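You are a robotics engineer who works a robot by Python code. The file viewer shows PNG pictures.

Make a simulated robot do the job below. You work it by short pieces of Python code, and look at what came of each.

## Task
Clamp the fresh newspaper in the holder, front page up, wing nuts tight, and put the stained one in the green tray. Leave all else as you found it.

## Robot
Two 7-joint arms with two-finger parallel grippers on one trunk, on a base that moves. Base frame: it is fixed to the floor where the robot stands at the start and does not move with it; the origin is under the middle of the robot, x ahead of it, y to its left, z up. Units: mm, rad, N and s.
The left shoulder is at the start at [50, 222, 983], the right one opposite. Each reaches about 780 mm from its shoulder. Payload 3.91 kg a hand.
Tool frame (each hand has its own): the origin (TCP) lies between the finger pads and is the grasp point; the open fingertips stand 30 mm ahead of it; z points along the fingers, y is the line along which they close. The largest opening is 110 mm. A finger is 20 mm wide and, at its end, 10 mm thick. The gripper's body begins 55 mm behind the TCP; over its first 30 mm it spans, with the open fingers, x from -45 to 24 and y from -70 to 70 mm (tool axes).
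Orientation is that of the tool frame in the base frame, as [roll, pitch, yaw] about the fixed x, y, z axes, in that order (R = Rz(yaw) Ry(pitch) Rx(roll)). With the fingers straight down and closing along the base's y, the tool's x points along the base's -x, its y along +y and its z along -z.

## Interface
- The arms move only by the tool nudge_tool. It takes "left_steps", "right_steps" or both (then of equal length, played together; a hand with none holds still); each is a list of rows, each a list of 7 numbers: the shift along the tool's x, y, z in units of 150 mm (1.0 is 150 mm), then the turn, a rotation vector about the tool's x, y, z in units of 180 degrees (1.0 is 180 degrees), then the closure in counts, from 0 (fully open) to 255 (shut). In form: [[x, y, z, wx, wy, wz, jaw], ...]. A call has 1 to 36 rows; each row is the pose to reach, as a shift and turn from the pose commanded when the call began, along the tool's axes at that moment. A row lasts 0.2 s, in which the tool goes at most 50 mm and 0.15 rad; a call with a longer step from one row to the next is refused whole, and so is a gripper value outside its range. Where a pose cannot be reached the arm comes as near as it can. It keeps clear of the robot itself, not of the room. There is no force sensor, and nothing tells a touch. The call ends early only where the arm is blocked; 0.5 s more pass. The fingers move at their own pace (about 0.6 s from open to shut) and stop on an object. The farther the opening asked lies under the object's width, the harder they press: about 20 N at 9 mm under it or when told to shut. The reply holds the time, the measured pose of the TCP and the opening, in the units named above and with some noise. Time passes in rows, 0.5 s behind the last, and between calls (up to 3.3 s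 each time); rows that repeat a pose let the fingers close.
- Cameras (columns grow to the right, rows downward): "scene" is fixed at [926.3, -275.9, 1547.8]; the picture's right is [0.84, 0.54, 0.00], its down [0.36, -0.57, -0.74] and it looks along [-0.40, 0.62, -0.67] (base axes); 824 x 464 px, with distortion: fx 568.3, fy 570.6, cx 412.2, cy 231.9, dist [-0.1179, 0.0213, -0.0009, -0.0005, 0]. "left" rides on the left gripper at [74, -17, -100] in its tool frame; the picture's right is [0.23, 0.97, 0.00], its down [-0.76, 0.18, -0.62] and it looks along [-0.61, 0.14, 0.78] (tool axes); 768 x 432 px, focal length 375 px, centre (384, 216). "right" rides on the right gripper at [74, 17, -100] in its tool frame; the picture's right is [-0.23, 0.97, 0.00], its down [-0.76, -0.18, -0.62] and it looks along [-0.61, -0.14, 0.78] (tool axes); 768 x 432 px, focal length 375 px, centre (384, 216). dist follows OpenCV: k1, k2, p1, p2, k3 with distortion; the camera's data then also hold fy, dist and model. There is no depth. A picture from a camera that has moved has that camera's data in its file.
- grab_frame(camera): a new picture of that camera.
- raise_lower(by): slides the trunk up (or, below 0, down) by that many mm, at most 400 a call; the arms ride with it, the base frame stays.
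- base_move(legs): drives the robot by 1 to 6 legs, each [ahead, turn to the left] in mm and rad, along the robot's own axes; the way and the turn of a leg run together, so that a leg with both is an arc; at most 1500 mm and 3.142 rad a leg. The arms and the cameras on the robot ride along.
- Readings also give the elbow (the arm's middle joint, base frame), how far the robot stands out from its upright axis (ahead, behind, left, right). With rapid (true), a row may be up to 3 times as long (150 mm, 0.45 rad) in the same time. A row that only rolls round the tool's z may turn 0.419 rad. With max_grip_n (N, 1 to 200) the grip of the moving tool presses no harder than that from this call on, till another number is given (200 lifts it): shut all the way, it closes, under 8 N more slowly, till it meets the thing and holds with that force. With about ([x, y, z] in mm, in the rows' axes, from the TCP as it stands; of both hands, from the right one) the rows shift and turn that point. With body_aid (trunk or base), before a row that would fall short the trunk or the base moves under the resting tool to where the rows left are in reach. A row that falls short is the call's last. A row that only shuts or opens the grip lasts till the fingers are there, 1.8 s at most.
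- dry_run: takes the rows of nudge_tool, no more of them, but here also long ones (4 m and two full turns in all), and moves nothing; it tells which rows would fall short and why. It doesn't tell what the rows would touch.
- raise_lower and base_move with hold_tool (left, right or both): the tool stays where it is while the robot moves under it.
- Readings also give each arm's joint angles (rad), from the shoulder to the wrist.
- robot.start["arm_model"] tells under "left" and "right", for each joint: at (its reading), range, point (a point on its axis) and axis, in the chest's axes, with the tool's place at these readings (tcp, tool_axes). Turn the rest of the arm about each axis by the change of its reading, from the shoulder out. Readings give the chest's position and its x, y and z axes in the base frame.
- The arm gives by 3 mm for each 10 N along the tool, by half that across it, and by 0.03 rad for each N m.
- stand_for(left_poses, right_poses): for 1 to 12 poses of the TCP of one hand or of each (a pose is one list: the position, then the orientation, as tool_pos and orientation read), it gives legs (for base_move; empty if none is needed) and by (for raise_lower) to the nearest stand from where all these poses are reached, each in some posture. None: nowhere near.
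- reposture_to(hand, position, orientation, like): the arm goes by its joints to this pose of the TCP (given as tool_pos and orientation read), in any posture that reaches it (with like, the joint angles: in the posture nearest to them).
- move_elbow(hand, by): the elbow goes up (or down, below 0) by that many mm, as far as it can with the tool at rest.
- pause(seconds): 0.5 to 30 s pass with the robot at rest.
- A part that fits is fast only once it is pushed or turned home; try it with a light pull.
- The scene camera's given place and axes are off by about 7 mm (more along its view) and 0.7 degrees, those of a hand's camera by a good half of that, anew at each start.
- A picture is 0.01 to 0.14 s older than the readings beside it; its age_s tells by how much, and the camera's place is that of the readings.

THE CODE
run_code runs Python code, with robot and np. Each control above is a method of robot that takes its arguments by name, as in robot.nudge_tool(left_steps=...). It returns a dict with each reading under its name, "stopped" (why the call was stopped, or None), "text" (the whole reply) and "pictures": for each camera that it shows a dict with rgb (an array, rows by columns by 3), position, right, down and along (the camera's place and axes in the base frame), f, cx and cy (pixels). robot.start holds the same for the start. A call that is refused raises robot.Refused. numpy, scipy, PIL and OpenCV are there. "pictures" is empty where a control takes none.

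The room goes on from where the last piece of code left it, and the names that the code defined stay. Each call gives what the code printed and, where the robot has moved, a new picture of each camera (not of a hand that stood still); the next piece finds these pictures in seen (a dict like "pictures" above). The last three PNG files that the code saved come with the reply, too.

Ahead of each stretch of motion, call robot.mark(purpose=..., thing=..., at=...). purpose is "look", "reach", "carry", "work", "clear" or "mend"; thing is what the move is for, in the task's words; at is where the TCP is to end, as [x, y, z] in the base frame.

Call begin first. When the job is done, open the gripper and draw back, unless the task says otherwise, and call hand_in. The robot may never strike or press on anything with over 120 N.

Request:
begin()

```text
The code runs in /workdir/runs/start0.
time: 0.0
left_tool_pos: [354.1, 323.7, 1057.0]
left_orientation: [3.141, 0.001, 3.141]
left_gripper_width: 110.1
left_joint angles: [-0.154, 2.285, 0.571, 1.703, 2.332, -1.758, 0.476]
left_elbow: [98.5, 440.4, 1181.2]
right_tool_pos: [402.8, -14.0, 1080.3]
right_orientation: [3.141, -0.002, -3.139]
right_gripper_width: 110.3
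right_joint angles: [2.115, 0.161, -1.346, 1.234, -1.122, 2.011, -1.904]
right_elbow: [299.2, -251.9, 1139.5]
trunk travel left (down, up): [-225.0, 257.0]
robot x, y, heading: [2.4, -0.9, -0.003]
stands out: [448.0, 293.0, 514.0, 318.0]
chest position: [-0.3, 0.9, 981.9]
chest axes: [[1.0, 0.0, 0.0], [0.0, 1.0, 0.0], [0.0, 0.0, 1.0]]
at 0 s; pictures: scene, right, left
```

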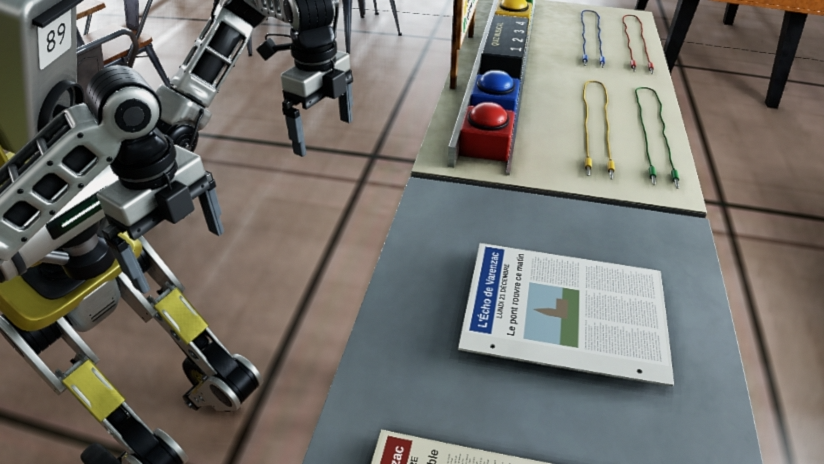

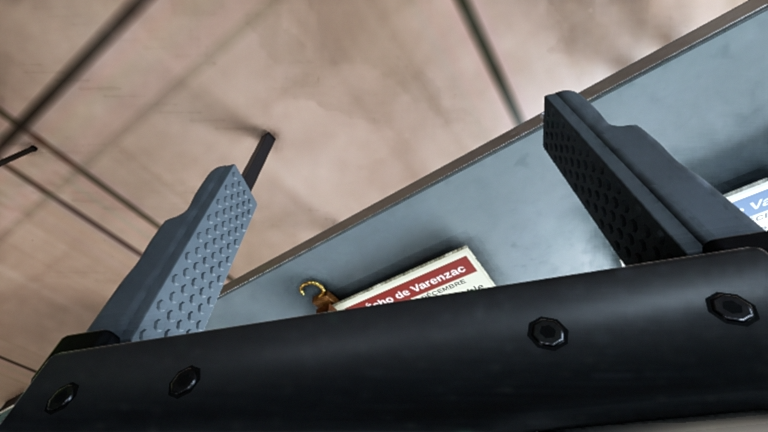

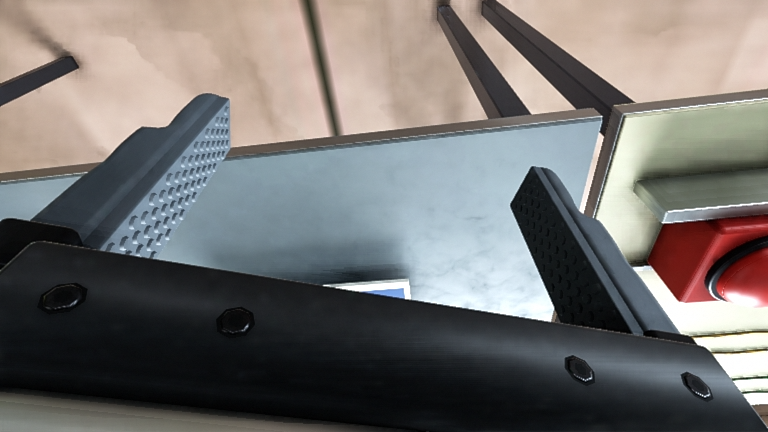

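```python
import numpy as np, cv2
from PIL import Image
s=robot.start
for k,v in s.items():
    if k=='pictures':
        for c,p in v.items():
            print(c,{kk:(vv if kk!='rgb' else vv.shape) for kk,vv in p.items()})
    else: print(k,v)
print([m for m in dir(robot) if not m.startswith('_')])
im=s['pictures']['scene']['rgb']
Image.fromarray(im).resize((1648,928),Image.LANCZOS).save('a.png')
```

```text
stopped None
text time: 0.0
left_tool_pos: [354.1, 323.7, 1057.0]
left_orientation: [3.141, 0.001, 3.141]
left_gripper_width: 110.1
left_joint angles: [-0.154, 2.285, 0.571, 1.703, 2.332, -1.758, 0.476]
left_elbow: [98.5, 440.4, 1181.2]
right_tool_pos: [402.8, -14.0, 1080.3]
right_orientation: [3.141, -0.002, -3.139]
right_gripper_width: 110.3
right_joint angles: [2.115, 0.161, -1.346, 1.234, -1.122, 2.011, -1.904]
right_elbow: [299.2, -251.9, 1139.5]
trunk travel left (down, up): [-225.0, 257.0]
robot x, y, heading: [2.4, -0.9, -0.003]
stands out: [448.0, 293.0, 514.0, 318.0]
chest position: [-0.3, 0.9, 981.9]
chest axes: [[1.0, 0.0, 0.0], [0.0, 1.0, 0.0], [0.0, 0.0, 1.0]]
time 0.0
left_tool_pos [354.1, 323.7, 1057.0]
left_orientation [3.141, 0.001, 3.141]
left_gripper_width 110.1
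left_joint angles [-0.154, 2.285, 0.571, 1.703, 2.332, -1.758, 0.476]
left_elbow [98.5, 440.4, 1181.2]
right_tool_pos [402.8, -14.0, 1080.3]
right_orientation [3.141, -0.002, -3.139]
right_gripper_width 110.3
right_joint angles [2.115, 0.161, -1.346, 1.234, -1.122, 2.011, -1.904]
right_elbow [299.2, -251.9, 1139.5]
trunk travel left (down, up) [-225.0, 257.0]
robot x, y, heading [2.4, -0.9, -0.003]
stands out [448.0, 293.0, 514.0, 318.0]
chest position [-0.3, 0.9, 981.9]
chest axes [[1.0, 0.0, 0.0], [0.0, 1.0, 0.0], [0.0, 0.0, 1.0]]
scene {'position': array([ 926.3, -275.9, 1547.8]), 'right': array([0.8412, 0.5407, 0.    ]), 'down': array([ 0.3633, -0.5653, -0.7406]), 'along': array([-0.4004,  0.623 , -0.672 ]), 'f': 568.3, 'cx': 412.2, 'cy': 231.9, 'fy': 570.6, 'dist': array([-0.1179,  0.0213, -0.0009, -0.0005,  0.    ]), 'model': 'radial', 'age_s': 0.038, 'rgb': (464, 824, 3)}
right {'position': array([ 329.8,    2.5, 1181.3]), 'right': array([2.268e-01, 9.739e-01, 3.000e-04]), 'down': array([ 0.762 , -0.1777,  0.6227]), 'along': array([ 0.6065, -0.141 , -0.7824]), 'f': 375.1, 'cx': 384.0, 'cy': 216.0, 'age_s': 0.036, 'rgb': (432, 768, 3)}
left {'position': array([ 280.1,  307.6, 1158.3]), 'right': array([-2.273e-01,  9.738e-01,  1.000e-04]), 'down': array([0.7611, 0.1776, 0.6239]), 'along': array([ 0.6075,  0.1419, -0.7815]), 'f': 375.1, 'cx': 384.0, 'cy': 216.0, 'age_s': 0.023, 'rgb': (432, 768, 3)}
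arm_model {'left': {'at': [-0.15446, 2.28464, 0.57037, 1.70362, 2.33141, -1.75737, 0.47647], 'range': [[-1.15192, 2.96706], [-0.40143, 2.56563], [-2.56563, 2.56563], [0.03491, 2.51327], [-2.86234, 2.86234], [-2.00713, 2.00713], [-3.00197, 3.00197]], 'point': [[50.0, 157.8, 0.0], [50.0, 222.2, 0.0], [59.0, 289.7, 57.8], [97.9, 440.1, 198.0], [182.7, 412.6, 228.7], [353.7, 324.4, 265.0], [353.7, 324.4, 210.0]], 'axis': [[0.0, -1.0, 0.0], [0.9881, 0.0, -0.1538], [-0.1007, -0.7559, -0.6469], [0.4356, 0.5511, -0.7117], [-0.8733, 0.4505, -0.1857], [-0.4585, -0.8887, -0.0001], [-0.0002, 0.0, 1.0]], 'slides': [False, False, False, False, False, False, False], 'tcp': [353.8, 324.4, 75.0], 'tool_axes': [[-1.0, -0.0003, -0.0002], [-0.0003, 1.0, 0.0], [0.0002, 0.0, -1.0]]}, 'right': {'at': [2.11482, 0.16144, -1.34652, 1.2336, -1.1226, 2.00992, -1.90503], 'range': [[-1.15192, 2.96706], [-0.40143, 2.56563], [-2.56563, 2.56563], [0.03491, 2.51327], [-2.86234, 2.86234], [-2.00713, 2.00713], [-3.00197, 3.00197]], 'point': [[50.0, -157.8, 0.0], [50.0, -222.2, 0.0], [125.4, -236.6, 45.6], [301.7, -250.8, 157.5], [344.9, -181.4, 204.5], [403.1, -14.0, 287.7], [403.1, -14.0, 232.7]], 'axis': [[0.0, -1.0, 0.0], [0.5176, 0.0, -0.8556], [0.8445, -0.1607, 0.5109], [-0.5352, -0.2195, 0.8157], [0.2972, 0.8549, 0.4251], [-0.9445, 0.3284, 0.0], [0.0, -0.0001, -1.0]], 'slides': [False, False, False, False, False, False, False], 'tcp': [403.1, -14.0, 97.7], 'tool_axes': [[-1.0, 0.0005, 0.0], [0.0005, 1.0, -0.0001], [0.0, -0.0001, -1.0]]}}
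['Refused', 'start']
at 0 s; pictures: a.png
```

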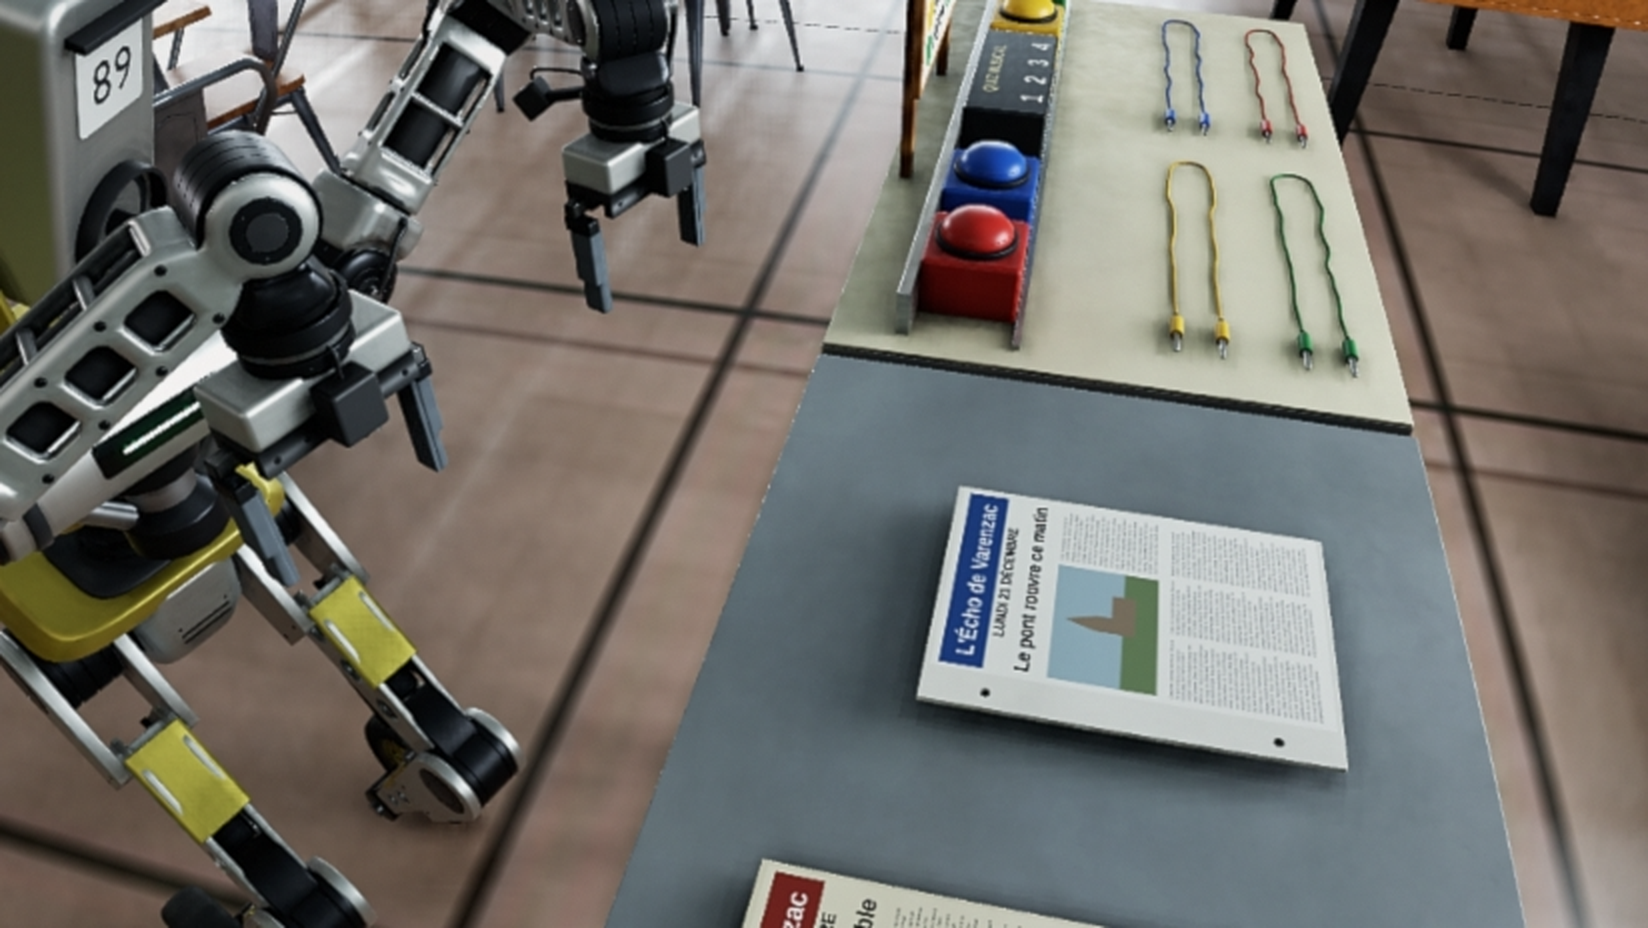

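```python
from scipy.spatial.transform import Rotation as Rot
def ray(p,u,v):
    fx=p['f']; fy=p.get('fy',fx)
    if 'dist' in p and p['dist'] is not None:
        K=np.array([[fx,0,p['cx']],[0,fy,p['cy']],[0,0,1]])
        x,y=cv2.undistortPointsIter(np.array([[[u,v]]],float),K,np.array(p['dist'],float),None,None,(3,100,1e-9))[0,0]
    else:
        x=(u-p['cx'])/fx; y=(v-p['cy'])/fy
    d=x*np.array(p['right'])+y*np.array(p['down'])+np.array(p['along'])
    return np.array(p['position'],float), d/np.linalg.norm(d)
def onz(p,u,v,z):
    o,d=ray(p,u,v); return o+d*(z-o[2])/d[2]
def proj(p,P):
    P=np.atleast_2d(np.array(P,float))-np.array(p['position'])
    X=P@np.array(p['right']);Y=P@np.array(p['down']);Z=P@np.array(p['along'])
    x=X/Z;y=Y/Z
    if 'dist' in p and p['dist'] is not None:
        k1,k2,p1,p2,k3=p['dist'];r2=x*x+y*y;f=1+k1*r2+k2*r2*r2+k3*r2**3
        x,y=x*f+2*p1*x*y+p2*(r2+2*x*x),y*f+p1*(r2+2*y*y)+2*p2*x*y
    return np.stack([p['f']*x+p['cx'],p.get('fy',p['f'])*y+p['cy']],1)
def tri(*obs):
    A=np.zeros((3,3));b=np.zeros(3);R=[]
    for p,u,v in obs:
        o,d=ray(p,u,v);M=np.eye(3)-np.outer(d,d);A+=M;b+=M@o;R.append((o,M))
    P=np.linalg.solve(A,b)
    return P,[round(float(np.linalg.norm(M@(P-o))),1) for o,M in R]
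def crop(p,x0,y0,x1,y1,sc=4,name='a.png',grid=True):
    im=p['rgb'] if isinstance(p,dict) else p
    c=cv2.resize(np.ascontiguousarray(im[y0:y1,x0:x1]),None,fx=sc,fy=sc,interpolation=cv2.INTER_CUBIC)
    if grid:
        st=10 if (x1-x0)<=160 else (20 if (x1-x0)<=400 else 50)
        for x in range((x0+st-1)//st*st,x1,st):
            X=int((x-x0+0.5)*sc); cv2.line(c,(X,0),(X,8),(255,255,0),1); cv2.putText(c,str(x),(X-10,20),0,0.35,(255,255,0),1)
        for y in range((y0+st-1)//st*st,y1,st):
            Y=int((y-y0+0.5)*sc); cv2.line(c,(0,Y),(8,Y),(255,255,0),1); cv2.putText(c,str(y),(10,Y+4),0,0.35,(255,255,0),1)
    Image.fromarray(c).save(name)
np.set_printoptions(precision=1,suppress=True)
P0=s['pictures'];S,Lc,Rc=P0['scene'],P0['left'],P0['right']
print('fresh corner',tri((S,480,243),(Lc,409,279)))
print('old corner',tri((S,381,430),(Rc,466,245)))
print('table corner',tri((S,411,177),(Lc,602,116)))
for z in (740,760,780,800):
    print(z,[onz(S,*q,z) for q in [(411,177),(304,463),(707,218),(762,463)]])
    print('  paper',[onz(S,*q,z+15) for q in [(480,243),(459,349),(673,384),(660,270),(492,346),(639,371),(381,430)]])
```

```text
fresh corner (array([623.3, 421.6, 837.6]), [1.9, 1.9])
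old corner (array([678.5,  30.4, 822.9]), [0.6, 0.6])
table corner (array([384. , 559.4, 802.1]), [3.0, 3.0])
740 [array([338.4, 633.6, 740. ]), array([585.3, -42.8, 740. ]), array([978. , 870.1, 740. ]), array([1180.4,  320.8,  740. ])]
  paper [array([588.2, 505.5, 755. ]), array([680.6, 253.7, 755. ]), array([1016.8,  378.7,  755. ]), array([926.7, 629.9, 755. ]), array([725.4, 289.4, 755. ]), array([959.4, 374. , 755. ]), array([655.2,  58.4, 755. ])]
760 [array([353. , 611.1, 760. ]), array([593.7, -48.5, 760. ]), array([976.7, 841.7, 760. ]), array([1174.1,  306. ,  760. ])]
  paper [array([596.7, 485.8, 775. ]), array([686.8, 240.3, 775. ]), array([1014.5,  362.2,  775. ]), array([926.7, 607. , 775. ]), array([730.5, 275.1, 775. ]), array([958.6, 357.6, 775. ]), array([662.,  50., 775.])]
780 [array([367.5, 588.5, 780. ]), array([602.1, -54.3, 780. ]), array([975.4, 813.3, 780. ]), array([1167.8,  291.3,  780. ])]
  paper [array([605.2, 466.1, 795. ]), array([693. , 226.9, 795. ]), array([1012.2,  345.7,  795. ]), array([926.6, 584.2, 795. ]), array([735.5, 260.9, 795. ]), array([957.7, 341.2, 795. ]), array([668.9,  41.6, 795. ])]
800 [array([382.1, 566. , 800. ]), array([610.6, -60.1, 800. ]), array([974.1, 784.9, 800. ]), array([1161.5,  276.5,  800. ])]
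  paper [array([613.8, 446.4, 815. ]), array([699.2, 213.6, 815. ]), array([1009.9,  329.1,  815. ]), array([926.6, 561.3, 815. ]), array([740.6, 246.6, 815. ]), array([956.9, 324.8, 815. ]), array([675.7,  33.1, 815. ])]
at 0 s; pictures: none, as the robot has not moved
```

```python
crop(S,440,225,700,405,5,'a.png')
crop(Rc,200,200,520,330,4,'b.png')
crop(Lc,200,220,520,330,4,'c.png')
th=np.radians(20)
U=np.array([np.cos(th),np.sin(th),0]);V=np.array([-np.sin(th),np.cos(th),0])
def T(P):
    P=np.array(P,float);return np.array([P@U,P@V,P[2]])
def B(t): return t[0]*U+t[1]*V+np.array([0,0,t[2]])
print('legs',T(onz(Rc,268,136,0)),T(onz(Rc,35,148,0)),T(onz(Lc,443,8,0)),T(onz(Lc,488,3,0)),T(onz(Lc,73,62,0)))
print('edge',[T(onz(Rc,*q,800)) for q in [(222,295),(540,124),(767,8)]],[T(onz(Lc,*q,800)) for q in [(0,183),(240,157),(600,117)]])
print('hook',T(onz(Rc,310,285,815)),T(onz(Rc,325,302,825)))
print('wheels',onz(S,215,405,0),onz(S,250,385,50),onz(S,170,290,400))
```

```text
legs [ 585.7 -765.8    0. ] [  171.9 -1484.5     0. ] [582.  330.4   0. ] [584.5 452.2   0. ] [ 593.6 -765.8    0. ]
edge [array([ 558.8, -573.9,  800. ]), array([550.6, -64.2, 800. ]), array([552.9, 144. , 800. ])] [array([ 552.1, -270.5,  800. ]), array([552.3,  13.7, 800. ]), array([551.5, 390.9, 800. ])]
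hook [ 603.9 -430.6  815. ] [ 637.2 -427.8  825. ]
wheels [-79.6 160.3   0. ] [ -8.1 257.1  50. ] [-190.7  227.   400. ]
at 0 s; pictures: a.png, b.png, c.png
```

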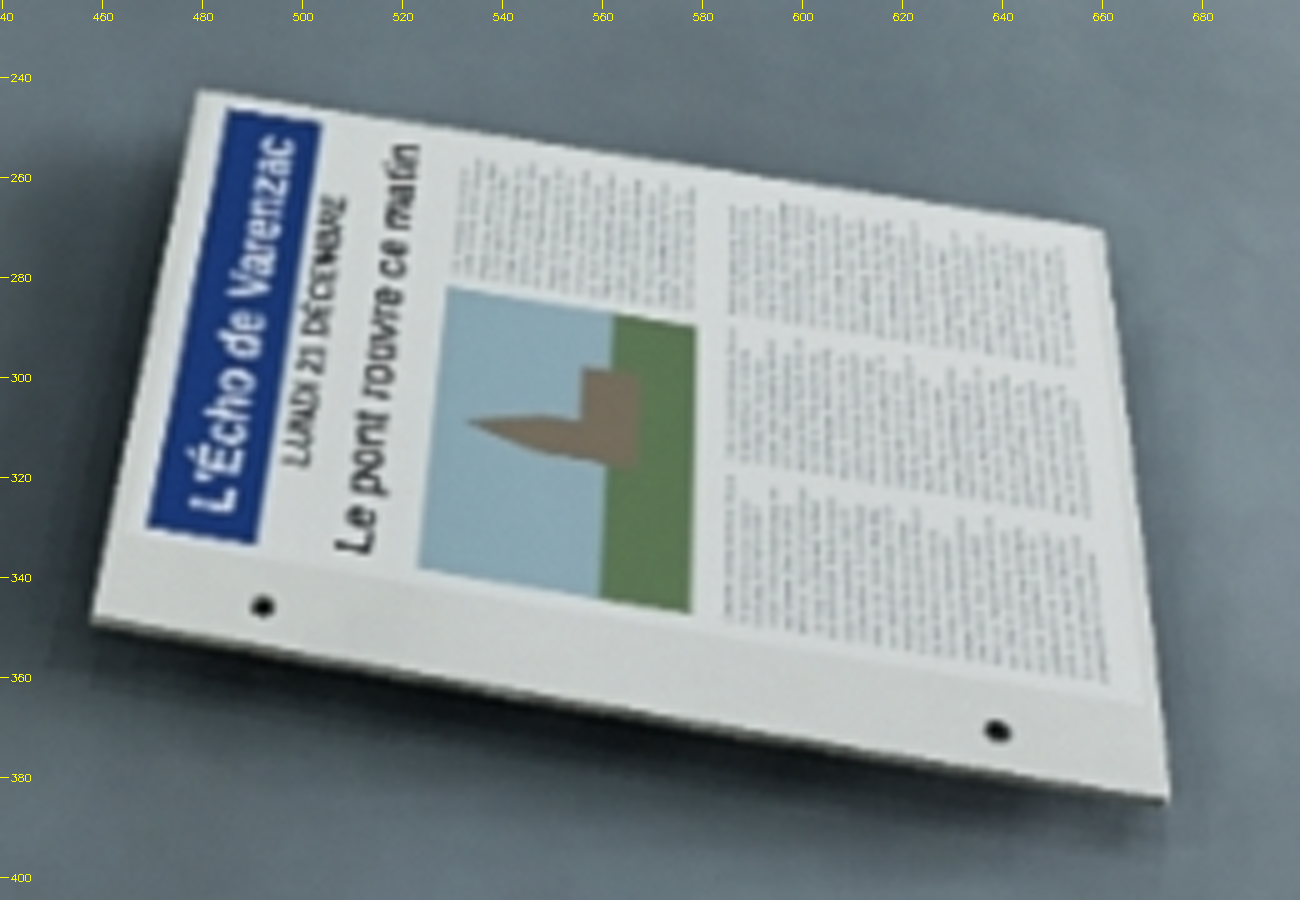

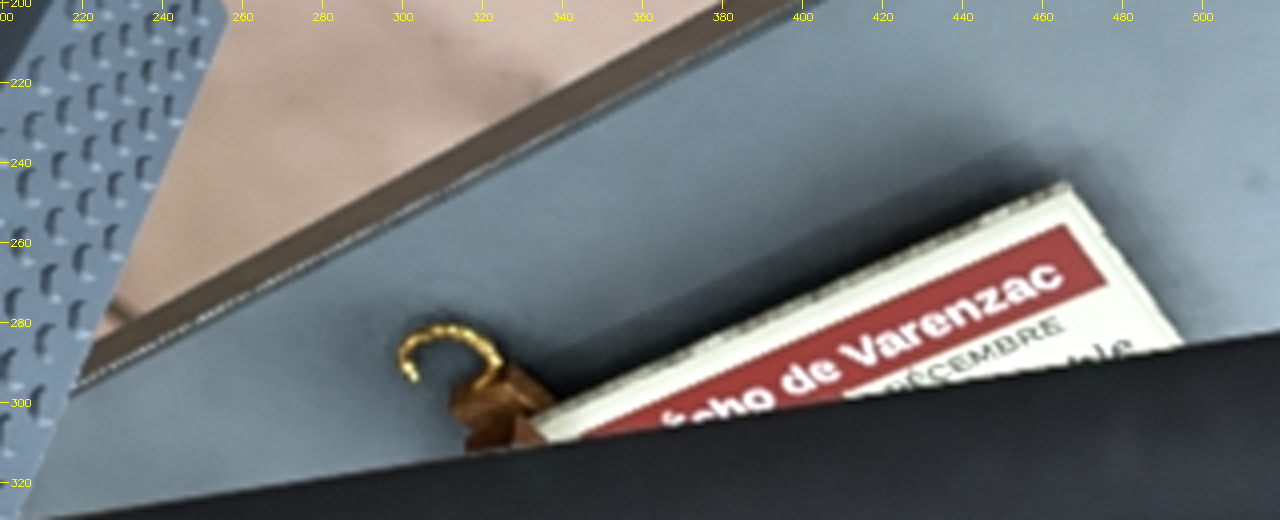

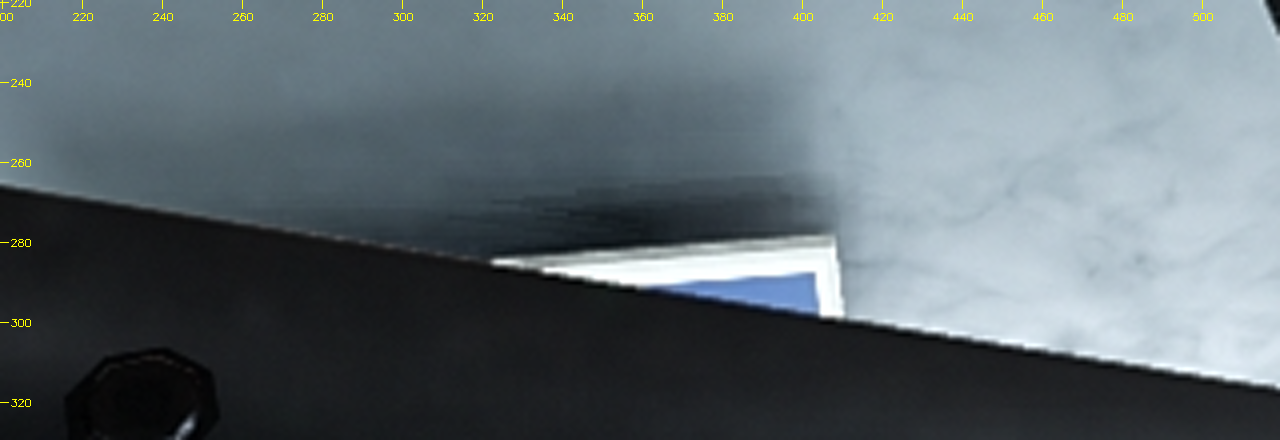

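```python
from scipy.spatial.transform import Slerp
last=dict(s)
def Rof(o): return Rot.from_euler('xyz',o).as_matrix()
def pose(h,r=None):
    r=r or last
    return np.array(r[h+'_tool_pos'],float),Rof(r[h+'_orientation'])
cmd={h:pose(h) for h in ('left','right')}
jaw={'left':0,'right':0}
def RT(yaw=0,pitch=0,roll=0):
    # tool frame in base: down pose, heading=yaw(deg, table frame), pitch forward, roll about tool z
    return Rot.from_euler('z',th+np.radians(yaw)).as_matrix()@Rot.from_euler('y',-np.radians(pitch)).as_matrix()@np.diag([-1.,1,-1])@Rot.from_euler('z',np.radians(roll)).as_matrix()
def torows(h,poses):
    p0,R0=cmd[h];rows=[]
    for p,R,j in poses:
        rows.append([*(R0.T@(p-p0)/150),*(Rot.from_matrix(R0.T@R).as_rotvec()/np.pi),float(j)])
    return [[float(x) for x in r] for r in rows]
def seg(a,b,mm=40,rad=0.13,n=None):
    (p0,R0,j0),(p1,R1,j1)=a,b
    rv=Rot.from_matrix(R0.T@R1).as_rotvec()
    if n is None: n=max(1,int(np.ceil(max(np.linalg.norm(p1-p0)/mm,np.linalg.norm(rv)/rad))))
    return [(p0+(p1-p0)*t,R0@Rot.from_rotvec(rv*t).as_matrix(),j0+(j1-j0)*t) for t in np.arange(1,n+1)/n]
def cur(h): return (cmd[h][0],cmd[h][1],jaw[h])
def show(r):
    print('t',r['time'],'stopped',r['stopped'])
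    for h in ('left','right'):
        p,R=pose(h,r)
        print(h,'T',T(p),'err',T(p-cmd[h][0]),'rot',np.round(Rot.from_matrix(cmd[h][1].T@R).as_rotvec(),3).tolist(),'w',r[h+'_gripper_width'],'q',r[h+'_joint angles'],'elb',T(r[h+'_elbow']))
def go(left=None,right=None,quiet=False,**kw):
    global last
    a={}
    if left and right:
        n=max(len(left),len(right));left=left+[left[-1]]*(n-len(left));right=right+[right[-1]]*(n-len(right))
    if left:a['left_steps']=torows('left',left)
    if right:a['right_steps']=torows('right',right)
    r=robot.nudge_tool(**a,**kw);last=r
    for h,ps in (('left',left),('right',right)):
        if ps: cmd[h]=(ps[-1][0].copy(),ps[-1][1].copy());jaw[h]=ps[-1][2]
    if not quiet or r['stopped']: show(r)
    if r['stopped']: print(r['text'])
    return r
cmd['right']=(cmd['right'][0],np.diag([-1.,1,-1]));cmd['left']=(cmd['left'][0],np.diag([-1.,1,-1]))
tgt=(np.array([470.,-110,1100]),RT(-25,30),0)
ps=seg(cur('right'),tgt)
print(robot.dry_run(right_steps=torows('right',ps))['text'])
robot.mark(purpose='look',thing='holder and green tray',at=tgt[0].tolist())
r=go(right=ps);print(r['text']);print(r['pictures'].keys())
```

```text
every row is in reach
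t 1.5 stopped None
left T [ 443.5  183.3 1057. ] err [0.1 0.2 0. ] rot [-0.001, -0.001, 0.001] w 110.1 q [-0.154, 2.285, 0.571, 1.703, 2.332, -1.758, 0.476] elb [ 243.2  380.2 1181.2]
right T [ 405.6 -265.6 1102. ] err [ 1.6 -1.4  2. ] rot [-0.0, 0.001, 0.002] w 110.3 q [2.304, 0.482, -1.599, 1.536, -1.407, 1.684, -2.009] elb [ 122.  -406.1 1165.3]
time: 1.5
left_tool_pos: [354.1, 323.9, 1057.0]
left_orientation: [3.141, 0.001, 3.141]
left_gripper_width: 110.1
left_joint angles: [-0.154, 2.285, 0.571, 1.703, 2.332, -1.758, 0.476]
left_elbow: [98.5, 440.4, 1181.2]
right_tool_pos: [472.0, -110.8, 1102.0]
right_orientation: [3.14, 0.523, 3.052]
right_gripper_width: 110.3
right_joint angles: [2.304, 0.482, -1.599, 1.536, -1.407, 1.684, -2.009]
right_elbow: [253.5, -339.9, 1165.3]
right joints allow a turn about the tool's z of: [5.236, -0.873]
trunk travel left (down, up): [-225.0, 257.0]
robot x, y, heading: [2.4, -0.9, -0.003]
stands out: [500.0, 293.0, 514.0, 404.0]
chest position: [-0.3, 1.0, 981.6]
chest axes: [[1.0, 0.0, 0.0], [0.0, 1.0, -0.0001], [0.0, 0.0001, 1.0]]
dict_keys([])
at 2 s; pictures: scene, right
```

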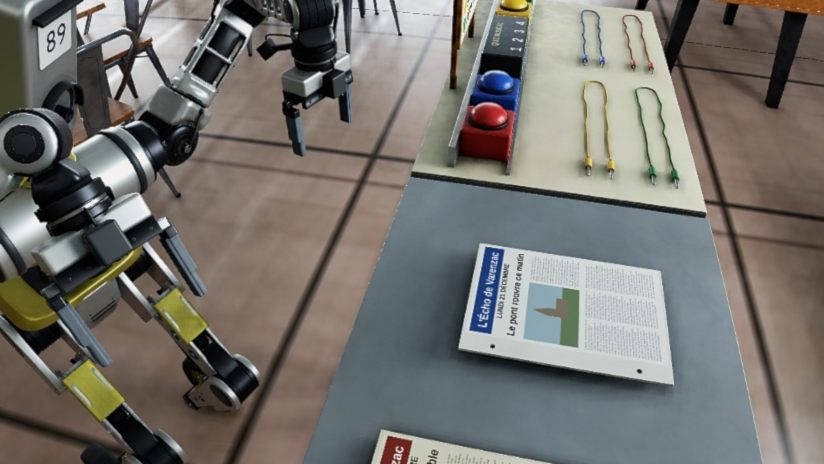

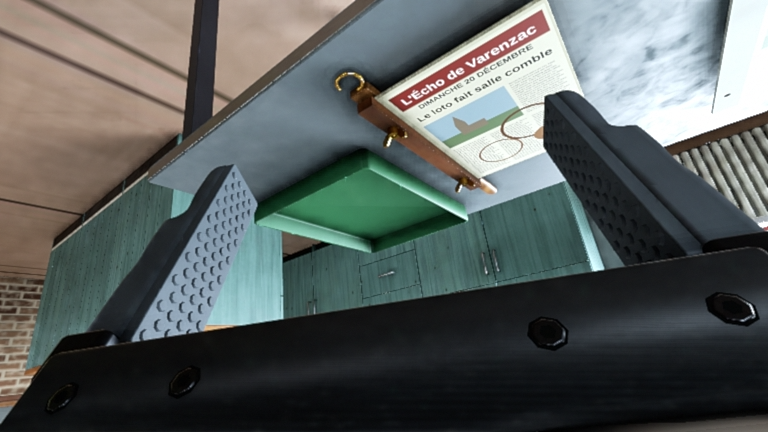

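```python
R1=seen['right']
crop(R1,320,40,520,210,6,'a.png')
crop(R1,240,120,500,270,5,'b.png')
print('table',[T(onz(R1,*q,800)) for q in [(150,180),(378,0),(470,213),(565,180),(670,146),(768,110)]])
print('tray',[T(onz(R1,*q,840)) for q in [(367,170),(255,224),(372,252),(468,221)]])
print('tray base',[T(onz(R1,*q,800)) for q in [(365,150),(258,204)]])
print('nuts',[T(onz(R1,*q,845)) for q in [(392,135),(463,183)]])
print('paper',[T(onz(R1,*q,823)) for q in [(546,-1),(375,97),(482,179)]])
```

```text
table [array([ 562.1, -849.3,  800. ]), array([ 553.4, -337. ,  800. ]), array([1207.8, -527.1,  800. ]), array([1204.2, -286.9,  800. ]), array([1214.1,  -84. ,  800. ]), array([1201.2,   65.3,  800. ])]
tray [array([ 764.4, -526.2,  840. ]), array([ 765.6, -831.5,  840. ]), array([1147.3, -815.4,  840. ]), array([1152.6, -516.4,  840. ])]
tray base [array([ 765.3, -526.4,  800. ]), array([ 761.6, -816.7,  800. ])]
nuts [array([ 705., -433.,  845.]), array([ 933.9, -428.4,  845. ])]
paper [array([ 651.5, -197.7,  823. ]), array([ 646. , -415.5,  823. ]), array([ 993.1, -409.4,  823. ])]
at 2 s; pictures: a.png, b.png
```

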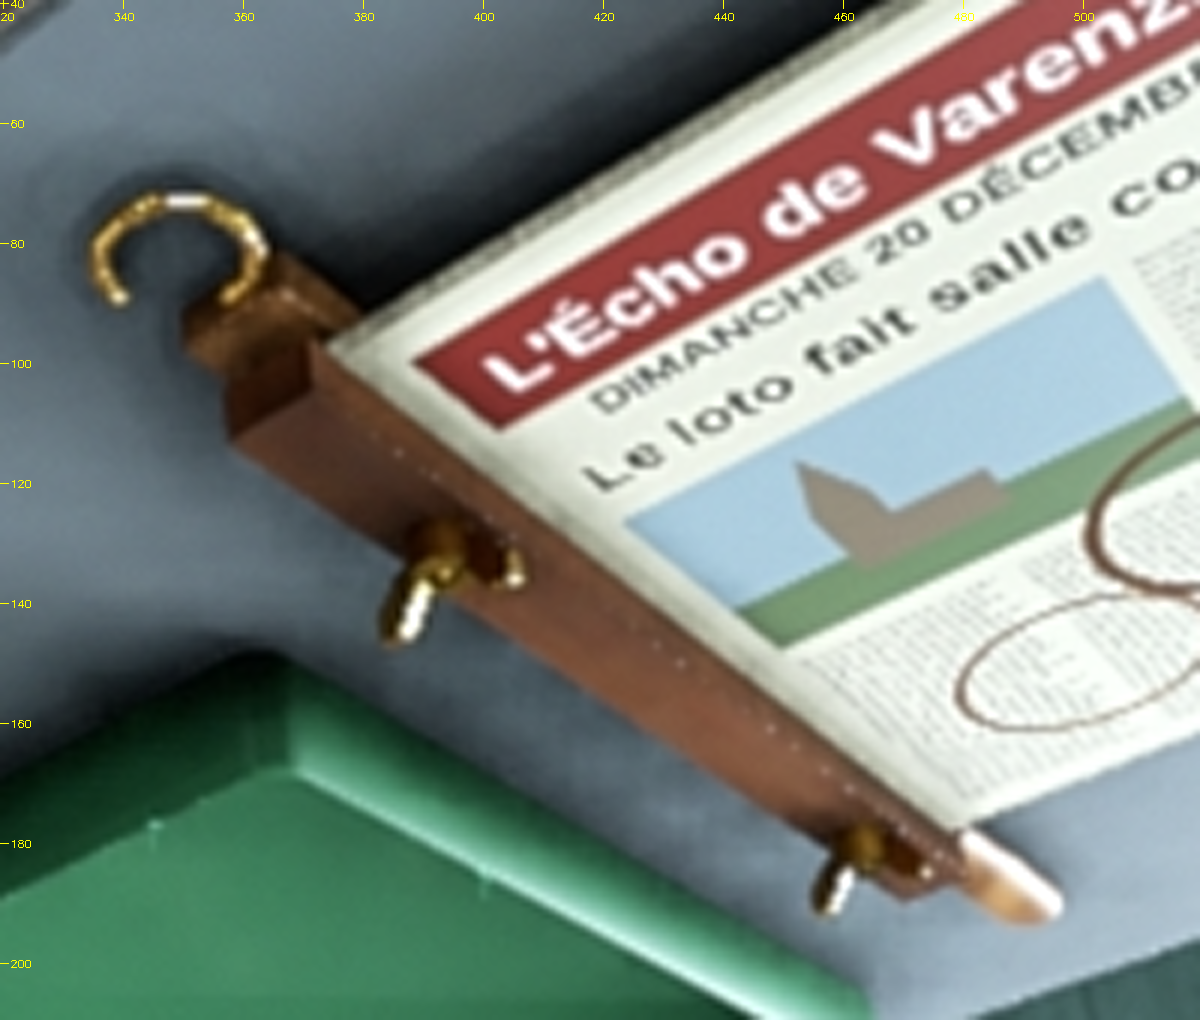

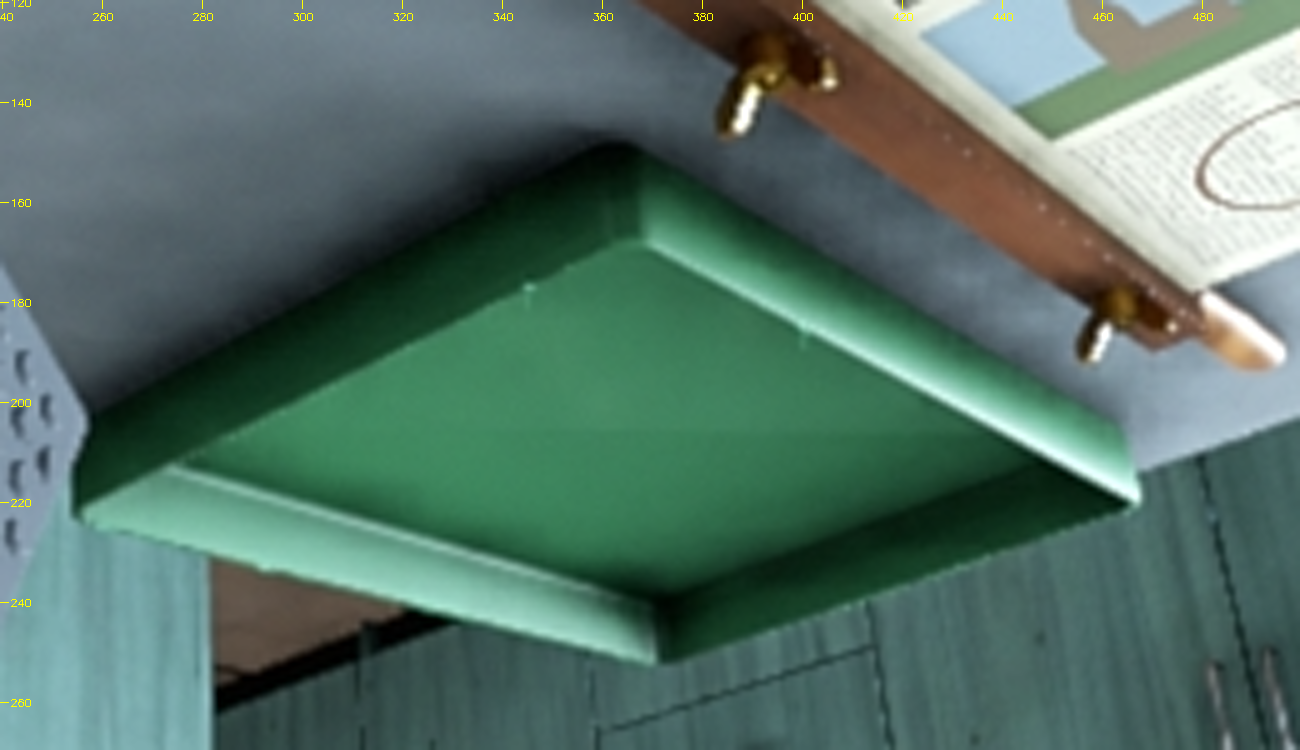

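```python
def overlay(p,pts,box,sc,name,lines=None):
    x0,y0,x1,y1=box
    crop(p,x0,y0,x1,y1,sc,name)
    c=np.array(Image.open(name))
    f=lambda q:(int(round((q[0]-x0+0.5)*sc)),int(round((q[1]-y0+0.5)*sc)))
    if pts is not None:
        for q in proj(p,pts): cv2.drawMarker(c,f(q),(255,0,255),cv2.MARKER_CROSS,9,1)
    for ln in (lines or []):
        qq=proj(p,ln)
        for a,b in zip(qq[:-1],qq[1:]): cv2.line(c,f(a),f(b),(0,255,255),1,cv2.LINE_AA)
    Image.fromarray(c).save(name)
def rect(p,R,z,x0,x1,y): return [p+R@np.array(q) for q in [(x0,-y,z),(x1,-y,z),(x1,y,z),(x0,y,z),(x0,-y,z)]]
for h,box,n in (('left',(240,0,380,170),'a.png'),('right',(70,90,240,310),'b.png')):
    p,R=pose(h,s)
    overlay(S,[p,p+R@[0,55,30],p+R@[0,-55,30],p+R@[74,-17 if h=='left' else 17,-100]],box,5,n,[rect(p,R,-55,-24,24,70),rect(p,R,-85,-24,24,70)])
crop(seen['scene'],0,90,240,380,4,'c.png')
```

```text
at 2 s; pictures: a.png, b.png, c.png
```

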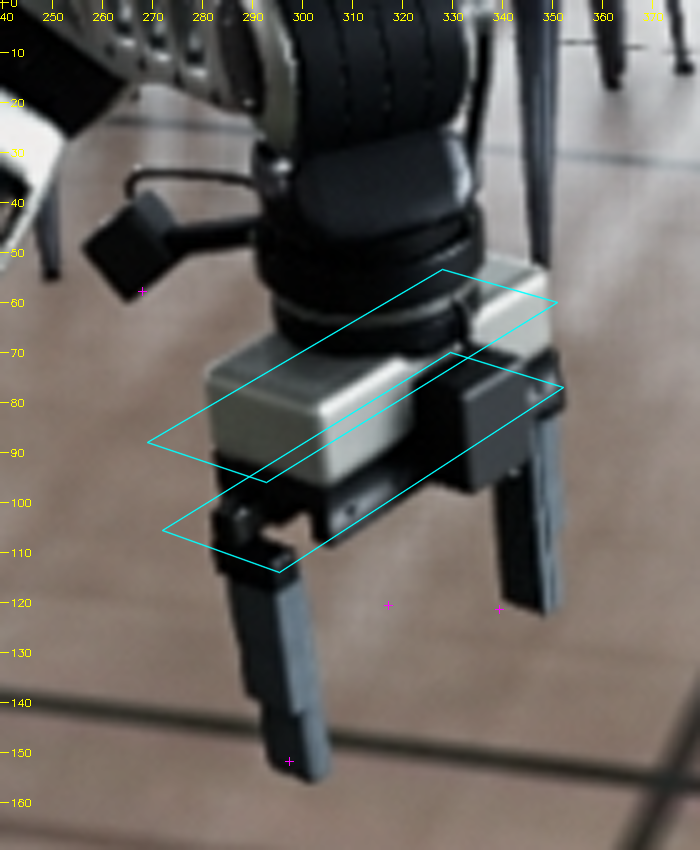

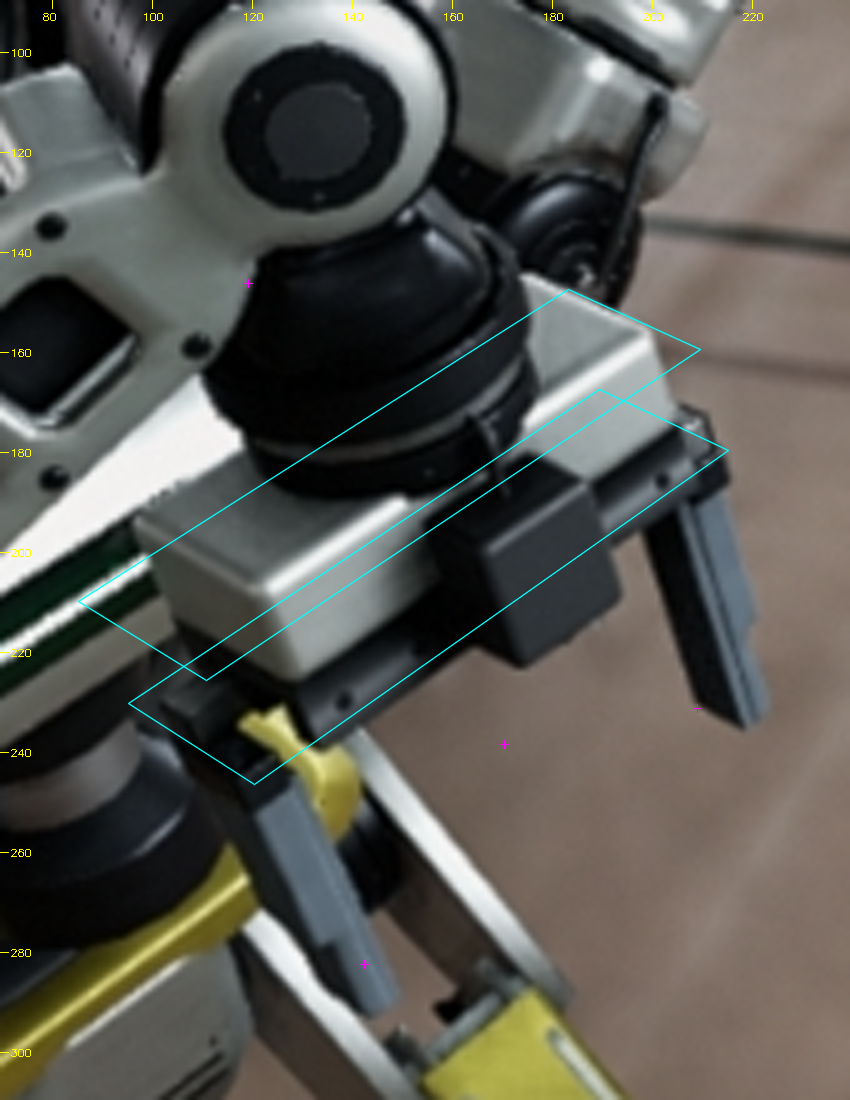

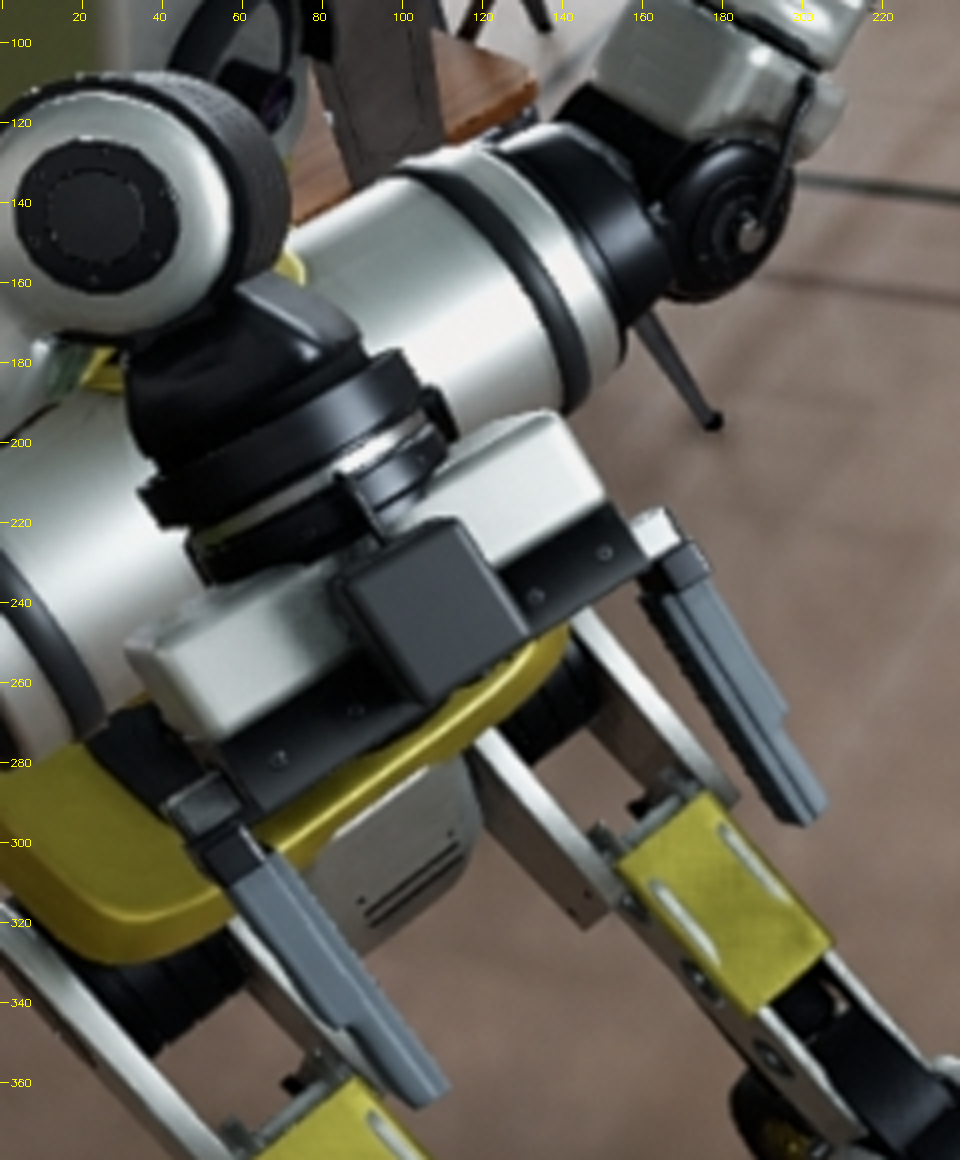

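```python
from scipy.optimize import least_squares
S1=seen['scene']
def sym(a,b):
    f=lambda x:np.r_[proj(S1,[x[0],-x[1],x[2]])[0]-a,proj(S1,[x[0],x[1],x[2]])[0]-b]
    r=least_squares(f,[0,100,500]);return r.x,r.fun
print(sym(np.array([93,390]),np.array([180,315])))
print(sym(np.array([45,328]),np.array([135,262])))
print(sym(np.array([165,445]),np.array([238,375])))
AM=s['arm_model']
def fk(h,q,allj=False):
    m=AM[h];R=np.eye(3);t=np.zeros(3);pts=[];axs=[]
    for i in range(7):
        a=np.array(m['axis'][i]);a=a/np.linalg.norm(a);c=np.array(m['point'][i])
        pts.append(R@c+t);axs.append(R@a)
        Ri=Rot.from_rotvec(a*(q[i]-m['at'][i])).as_matrix()
        t=t+R@(c-Ri@c);R=R@Ri
    p=R@np.array(m['tcp'])+t;Rt=R@np.array(m['tool_axes']).T
    return (p,Rt,np.array(pts),np.array(axs)) if allj else (p,Rt)
p,Rt=fk('right',last['right_joint angles']);print(p+np.array(last['chest position']),last['right_tool_pos'],Rot.from_matrix(Rt).as_euler('xyz').round(3).tolist())
def ik(h,p,R,q0,w=0.02):
    lo,hi=np.array(AM[h]['range']).T
    q0=np.clip(np.array(q0,float),lo+.03,hi-.03)
    def f(q):
        pp,RR=fk(h,q);return np.r_[(pp-p)/100,Rot.from_matrix(R.T@RR).as_rotvec()*2,w*(q-q0)]
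    r=least_squares(f,q0,bounds=(lo+.02,hi-.02),max_nfev=60)
    return r.x,np.linalg.norm(r.fun[:3])*100,np.linalg.norm(r.fun[3:6])/2
def chestpose(u,v,z,yaw=0):
    return B([u,v,z]),Rot.from_euler('z',th+np.radians(yaw)).as_matrix()
def ikT(h,t,R,ch,q0,w=0.02):
    c,Rc=ch
    q,ep,er=ik(h,Rc.T@(B(t)-c),Rc.T@R,q0,w)
    pts=fk(h,q,True)[2]
    return q,ep,er,T(Rc@pts[3]+c),T(Rc@pts[5]+c)
import time;t0=time.time()
for v0 in (-180,-250,-330,-430):
  ch=chestpose(370,v0,1000)
  for h,t in (('right',(705,-432,875)),('right',(932,-430,875)),('left',(705,-432,875)),('left',(932,-430,875))):
    q,ep,er,el,wr=ikT(h,t,RT(0,0),ch,last[h+'_joint angles'])
    print(v0,h,t,np.round(q,2).tolist(),round(ep,1),round(er,3),el)
print(time.time()-t0)
```

```text
(array([ 44.2, 119.7, 557.8]), array([-0.1, -0.2,  0.2,  0.2]))
(array([-44.9, 112. , 687.8]), array([ 0.3,  0.4, -0.4, -0.5]))
(array([227.2, 102.7, 495.6]), array([ 0.6,  0.6, -0.7, -0.7]))
[ 471.5 -109.1 1100.1] [472.0, -110.8, 1102.0] [3.14, 0.523, 3.054]
-180 right (705, -432, 875) [2.04, 1.17, -1.85, 2.23, -1.33, 1.59, -2.11] 0.0 0.0 [ 541.  -669.3 1055. ]
-180 right (932, -430, 875) [1.8, 0.6, -1.76, 1.12, -1.38, 1.6, -2.63] 0.0 0.0 [ 671.4 -553.6 1053.7]
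-180 left (705, -432, 875) [-1.13, 2.55, 1.35, 2.22, 1.82, -0.69, 1.59] 223.9 0.694 [ 654.8  193.1 1105.3]
-180 left (932, -430, 875) [-1.13, 2.55, 1.24, 1.91, 1.81, -0.62, 1.27] 269.4 0.765 [ 655.4  193.6 1103.2]
-250 right (705, -432, 875) [2.01, 0.93, -1.81, 2.22, -1.3, 1.51, -1.89] 0.0 0.0 [ 597.  -699.3 1077.8]
-250 right (932, -430, 875) [1.79, 0.46, -1.74, 1.12, -1.37, 1.59, -2.5] 0.0 0.0 [ 689.8 -586.7 1055.5]
-250 left (705, -432, 875) [-1.13, 2.55, 1.35, 2.21, 1.83, -0.8, 1.57] 169.0 0.589 [ 654.7  123.1 1105.4]
-250 left (932, -430, 875) [-1.13, 2.55, 1.22, 1.86, 1.83, -0.71, 1.21] 216.7 0.684 [ 655.4  123.7 1103. ]
-330 right (705, -432, 875) [1.98, 0.64, -1.76, 2.14, -1.27, 1.45, -1.69] 0.0 0.0 [ 651.8 -714.1 1095.2]
-330 right (932, -430, 875) [1.77, 0.26, -1.72, 1.02, -1.36, 1.59, -2.4] 0.0 0.0 [ 707.2 -610.9 1055. ]
-330 left (705, -432, 875) [-1.13, 2.55, 1.36, 2.19, 1.86, -0.96, 1.54] 112.1 0.442 [ 654.7   43.1 1105.5]
-330 left (932, -430, 875) [-1.13, 2.55, 1.21, 1.8, 1.85, -0.82, 1.13] 161.8 0.574 [ 655.5   43.8 1102.7]
-430 right (705, -432, 875) [1.94, 0.29, -1.72, 1.93, -1.25, 1.42, -1.55] 0.0 0.0 [ 692.1 -717.8 1103. ]
-430 right (932, -430, 875) [1.74, -0.05, -1.69, 0.72, -1.36, 1.62, -2.37] 0.1 0.0 [ 712.2 -616.5 1048. ]
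-430 left (705, -432, 875) [-1.13, 2.55, 1.36, 2.16, 1.88, -1.19, 1.51] 50.5 0.225 [ 654.7  -57.  1105.6]
-430 left (932, -430, 875) [-1.13, 2.55, 1.19, 1.69, 1.88, -0.99, 1.01] 103.1 0.416 [ 655.6  -56.1 1102.3]
0.8932921886444092
at 2 s; pictures: none, as the robot has not moved
```

```python
def arcs(x,y,h,legs):
    for L,a in legs:
        if abs(a)<1e-6: x+=L*np.cos(h);y+=L*np.sin(h)
        else: x+=L/a*(np.sin(h+a)-np.sin(h));y-=L/a*(np.cos(h+a)-np.cos(h))
        h+=a
    return np.array([x,y,h])
x0,y0,h0=last['robot x, y, heading'];G=B([390,-280,0])
sol=least_squares(lambda z:arcs(x0,y0,h0,[(z[0],z[1]),(z[0],th-h0-z[1])])[:2]-G[:2],[250,-0.5]).x
legs=[[float(sol[0]),float(sol[1])],[float(sol[0]),float(th-h0-sol[1])]];print(legs)
robot.mark(purpose='reach',thing='newspaper holder',at=B([857,-391,1102]).tolist())
r=robot.base_move(legs=legs);last=r;print(r['text'])
cmd={h:pose(h) for h in ('left','right')}
print(T([*r['robot x, y, heading'][:2],0]),np.degrees(r['robot x, y, heading'][2]));show(r)
```

```text
[[248.11281947116584, -0.7139932641987033], [248.11281947116584, 1.0660591145975693]]
time: 6.7
left_tool_pos: [698.6, 286.0, 1057.7]
left_orientation: [3.142, 0.001, -2.818]
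left_gripper_width: 110.1
left_joint angles: [-0.155, 2.285, 0.569, 1.705, 2.332, -1.756, 0.476]
left_elbow: [419.6, 312.9, 1184.1]
right_tool_pos: [946.7, -89.0, 1101.5]
right_orientation: [3.14, 0.525, -2.906]
right_gripper_width: 110.3
right_joint angles: [2.316, 0.482, -1.614, 1.539, -1.396, 1.672, -2.009]
right_elbow: [812.1, -380.9, 1163.3]
trunk travel left (down, up): [-225.0, 257.0]
robot x, y, heading: [463.4, -133.1, 0.323]
stands out: [500.0, 293.0, 514.0, 404.0]
chest position: [464.4, -134.8, 983.0]
chest axes: [[0.9486, 0.3166, 0.0], [-0.3166, 0.9486, -0.0001], [-0.0001, 0.0001, 1.0]]
[ 389.9 -283.6    0. ] 18.50653678272559
t 6.7 stopped None
left T [ 754.3   29.8 1057.7] err [0. 0. 0.] rot [0.0, 0.0, 0.0] w 110.1 q [-0.155, 2.285, 0.569, 1.705, 2.332, -1.756, 0.476] elb [ 501.3  150.5 1184.1]
right T [ 859.2 -407.4 1101.5] err [0. 0. 0.] rot [0.0, 0.0, 0.0] w 110.3 q [2.316, 0.482, -1.614, 1.539, -1.396, 1.672, -2.009] elb [ 632.8 -635.7 1163.3]
at 7 s; pictures: scene, right, left
```

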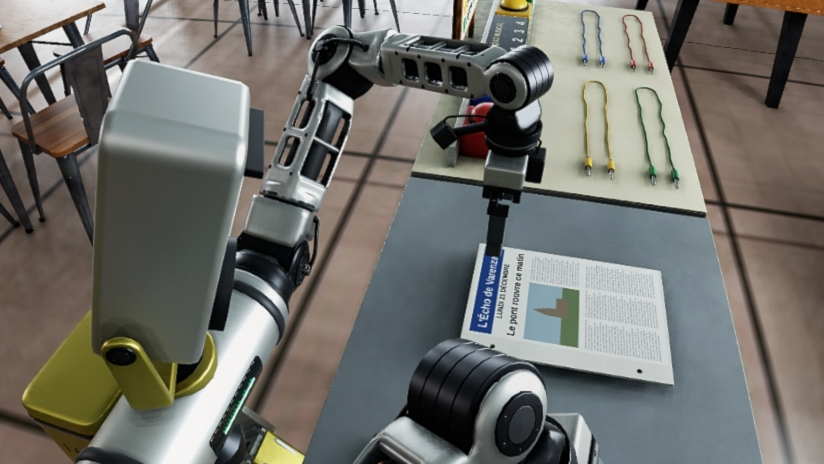

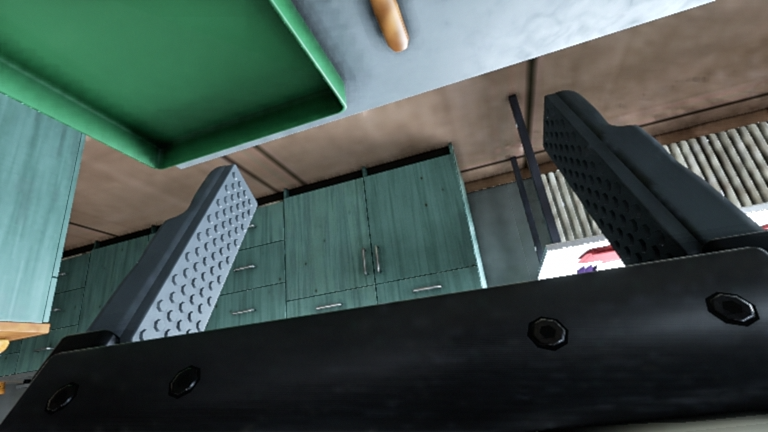

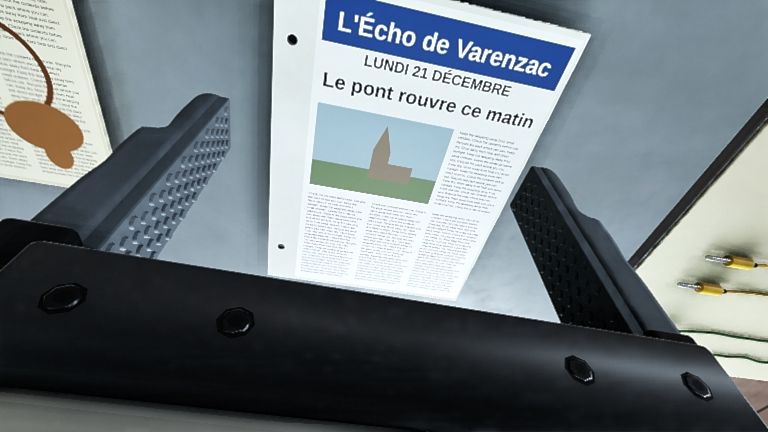

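```python
L2=seen['left'];R2=seen['right'];S2=seen['scene']
def J(w): return float(np.clip(255*(1-w/110.),0,255))
tgt=(B([712,-432,935]),RT(0,0),J(80))
ps=seg(cur('right'),tgt)
print(robot.dry_run(right_steps=torows('right',ps))['text'])
robot.mark(purpose='reach',thing='near wing nut',at=tgt[0].tolist())
r=go(right=ps)
```

```text
every row is in reach
t 8.3 stopped None
left T [ 754.2   29.9 1057.9] err [-0.1  0.1  0.2] rot [0.0, 0.0, 0.0] w 110.1 q [-0.154, 2.285, 0.571, 1.705, 2.332, -1.758, 0.476] elb [ 501.3  150.5 1184.1]
right T [ 709.7 -433.7  933.9] err [-2.3 -1.7 -1.1] rot [-0.005, -0.003, 0.004] w 80.1 q [2.119, 0.782, -1.648, 2.138, -1.077, 1.621, -1.808] elb [ 622.7 -706.9 1100.3]
at 8 s; pictures: scene, right
```

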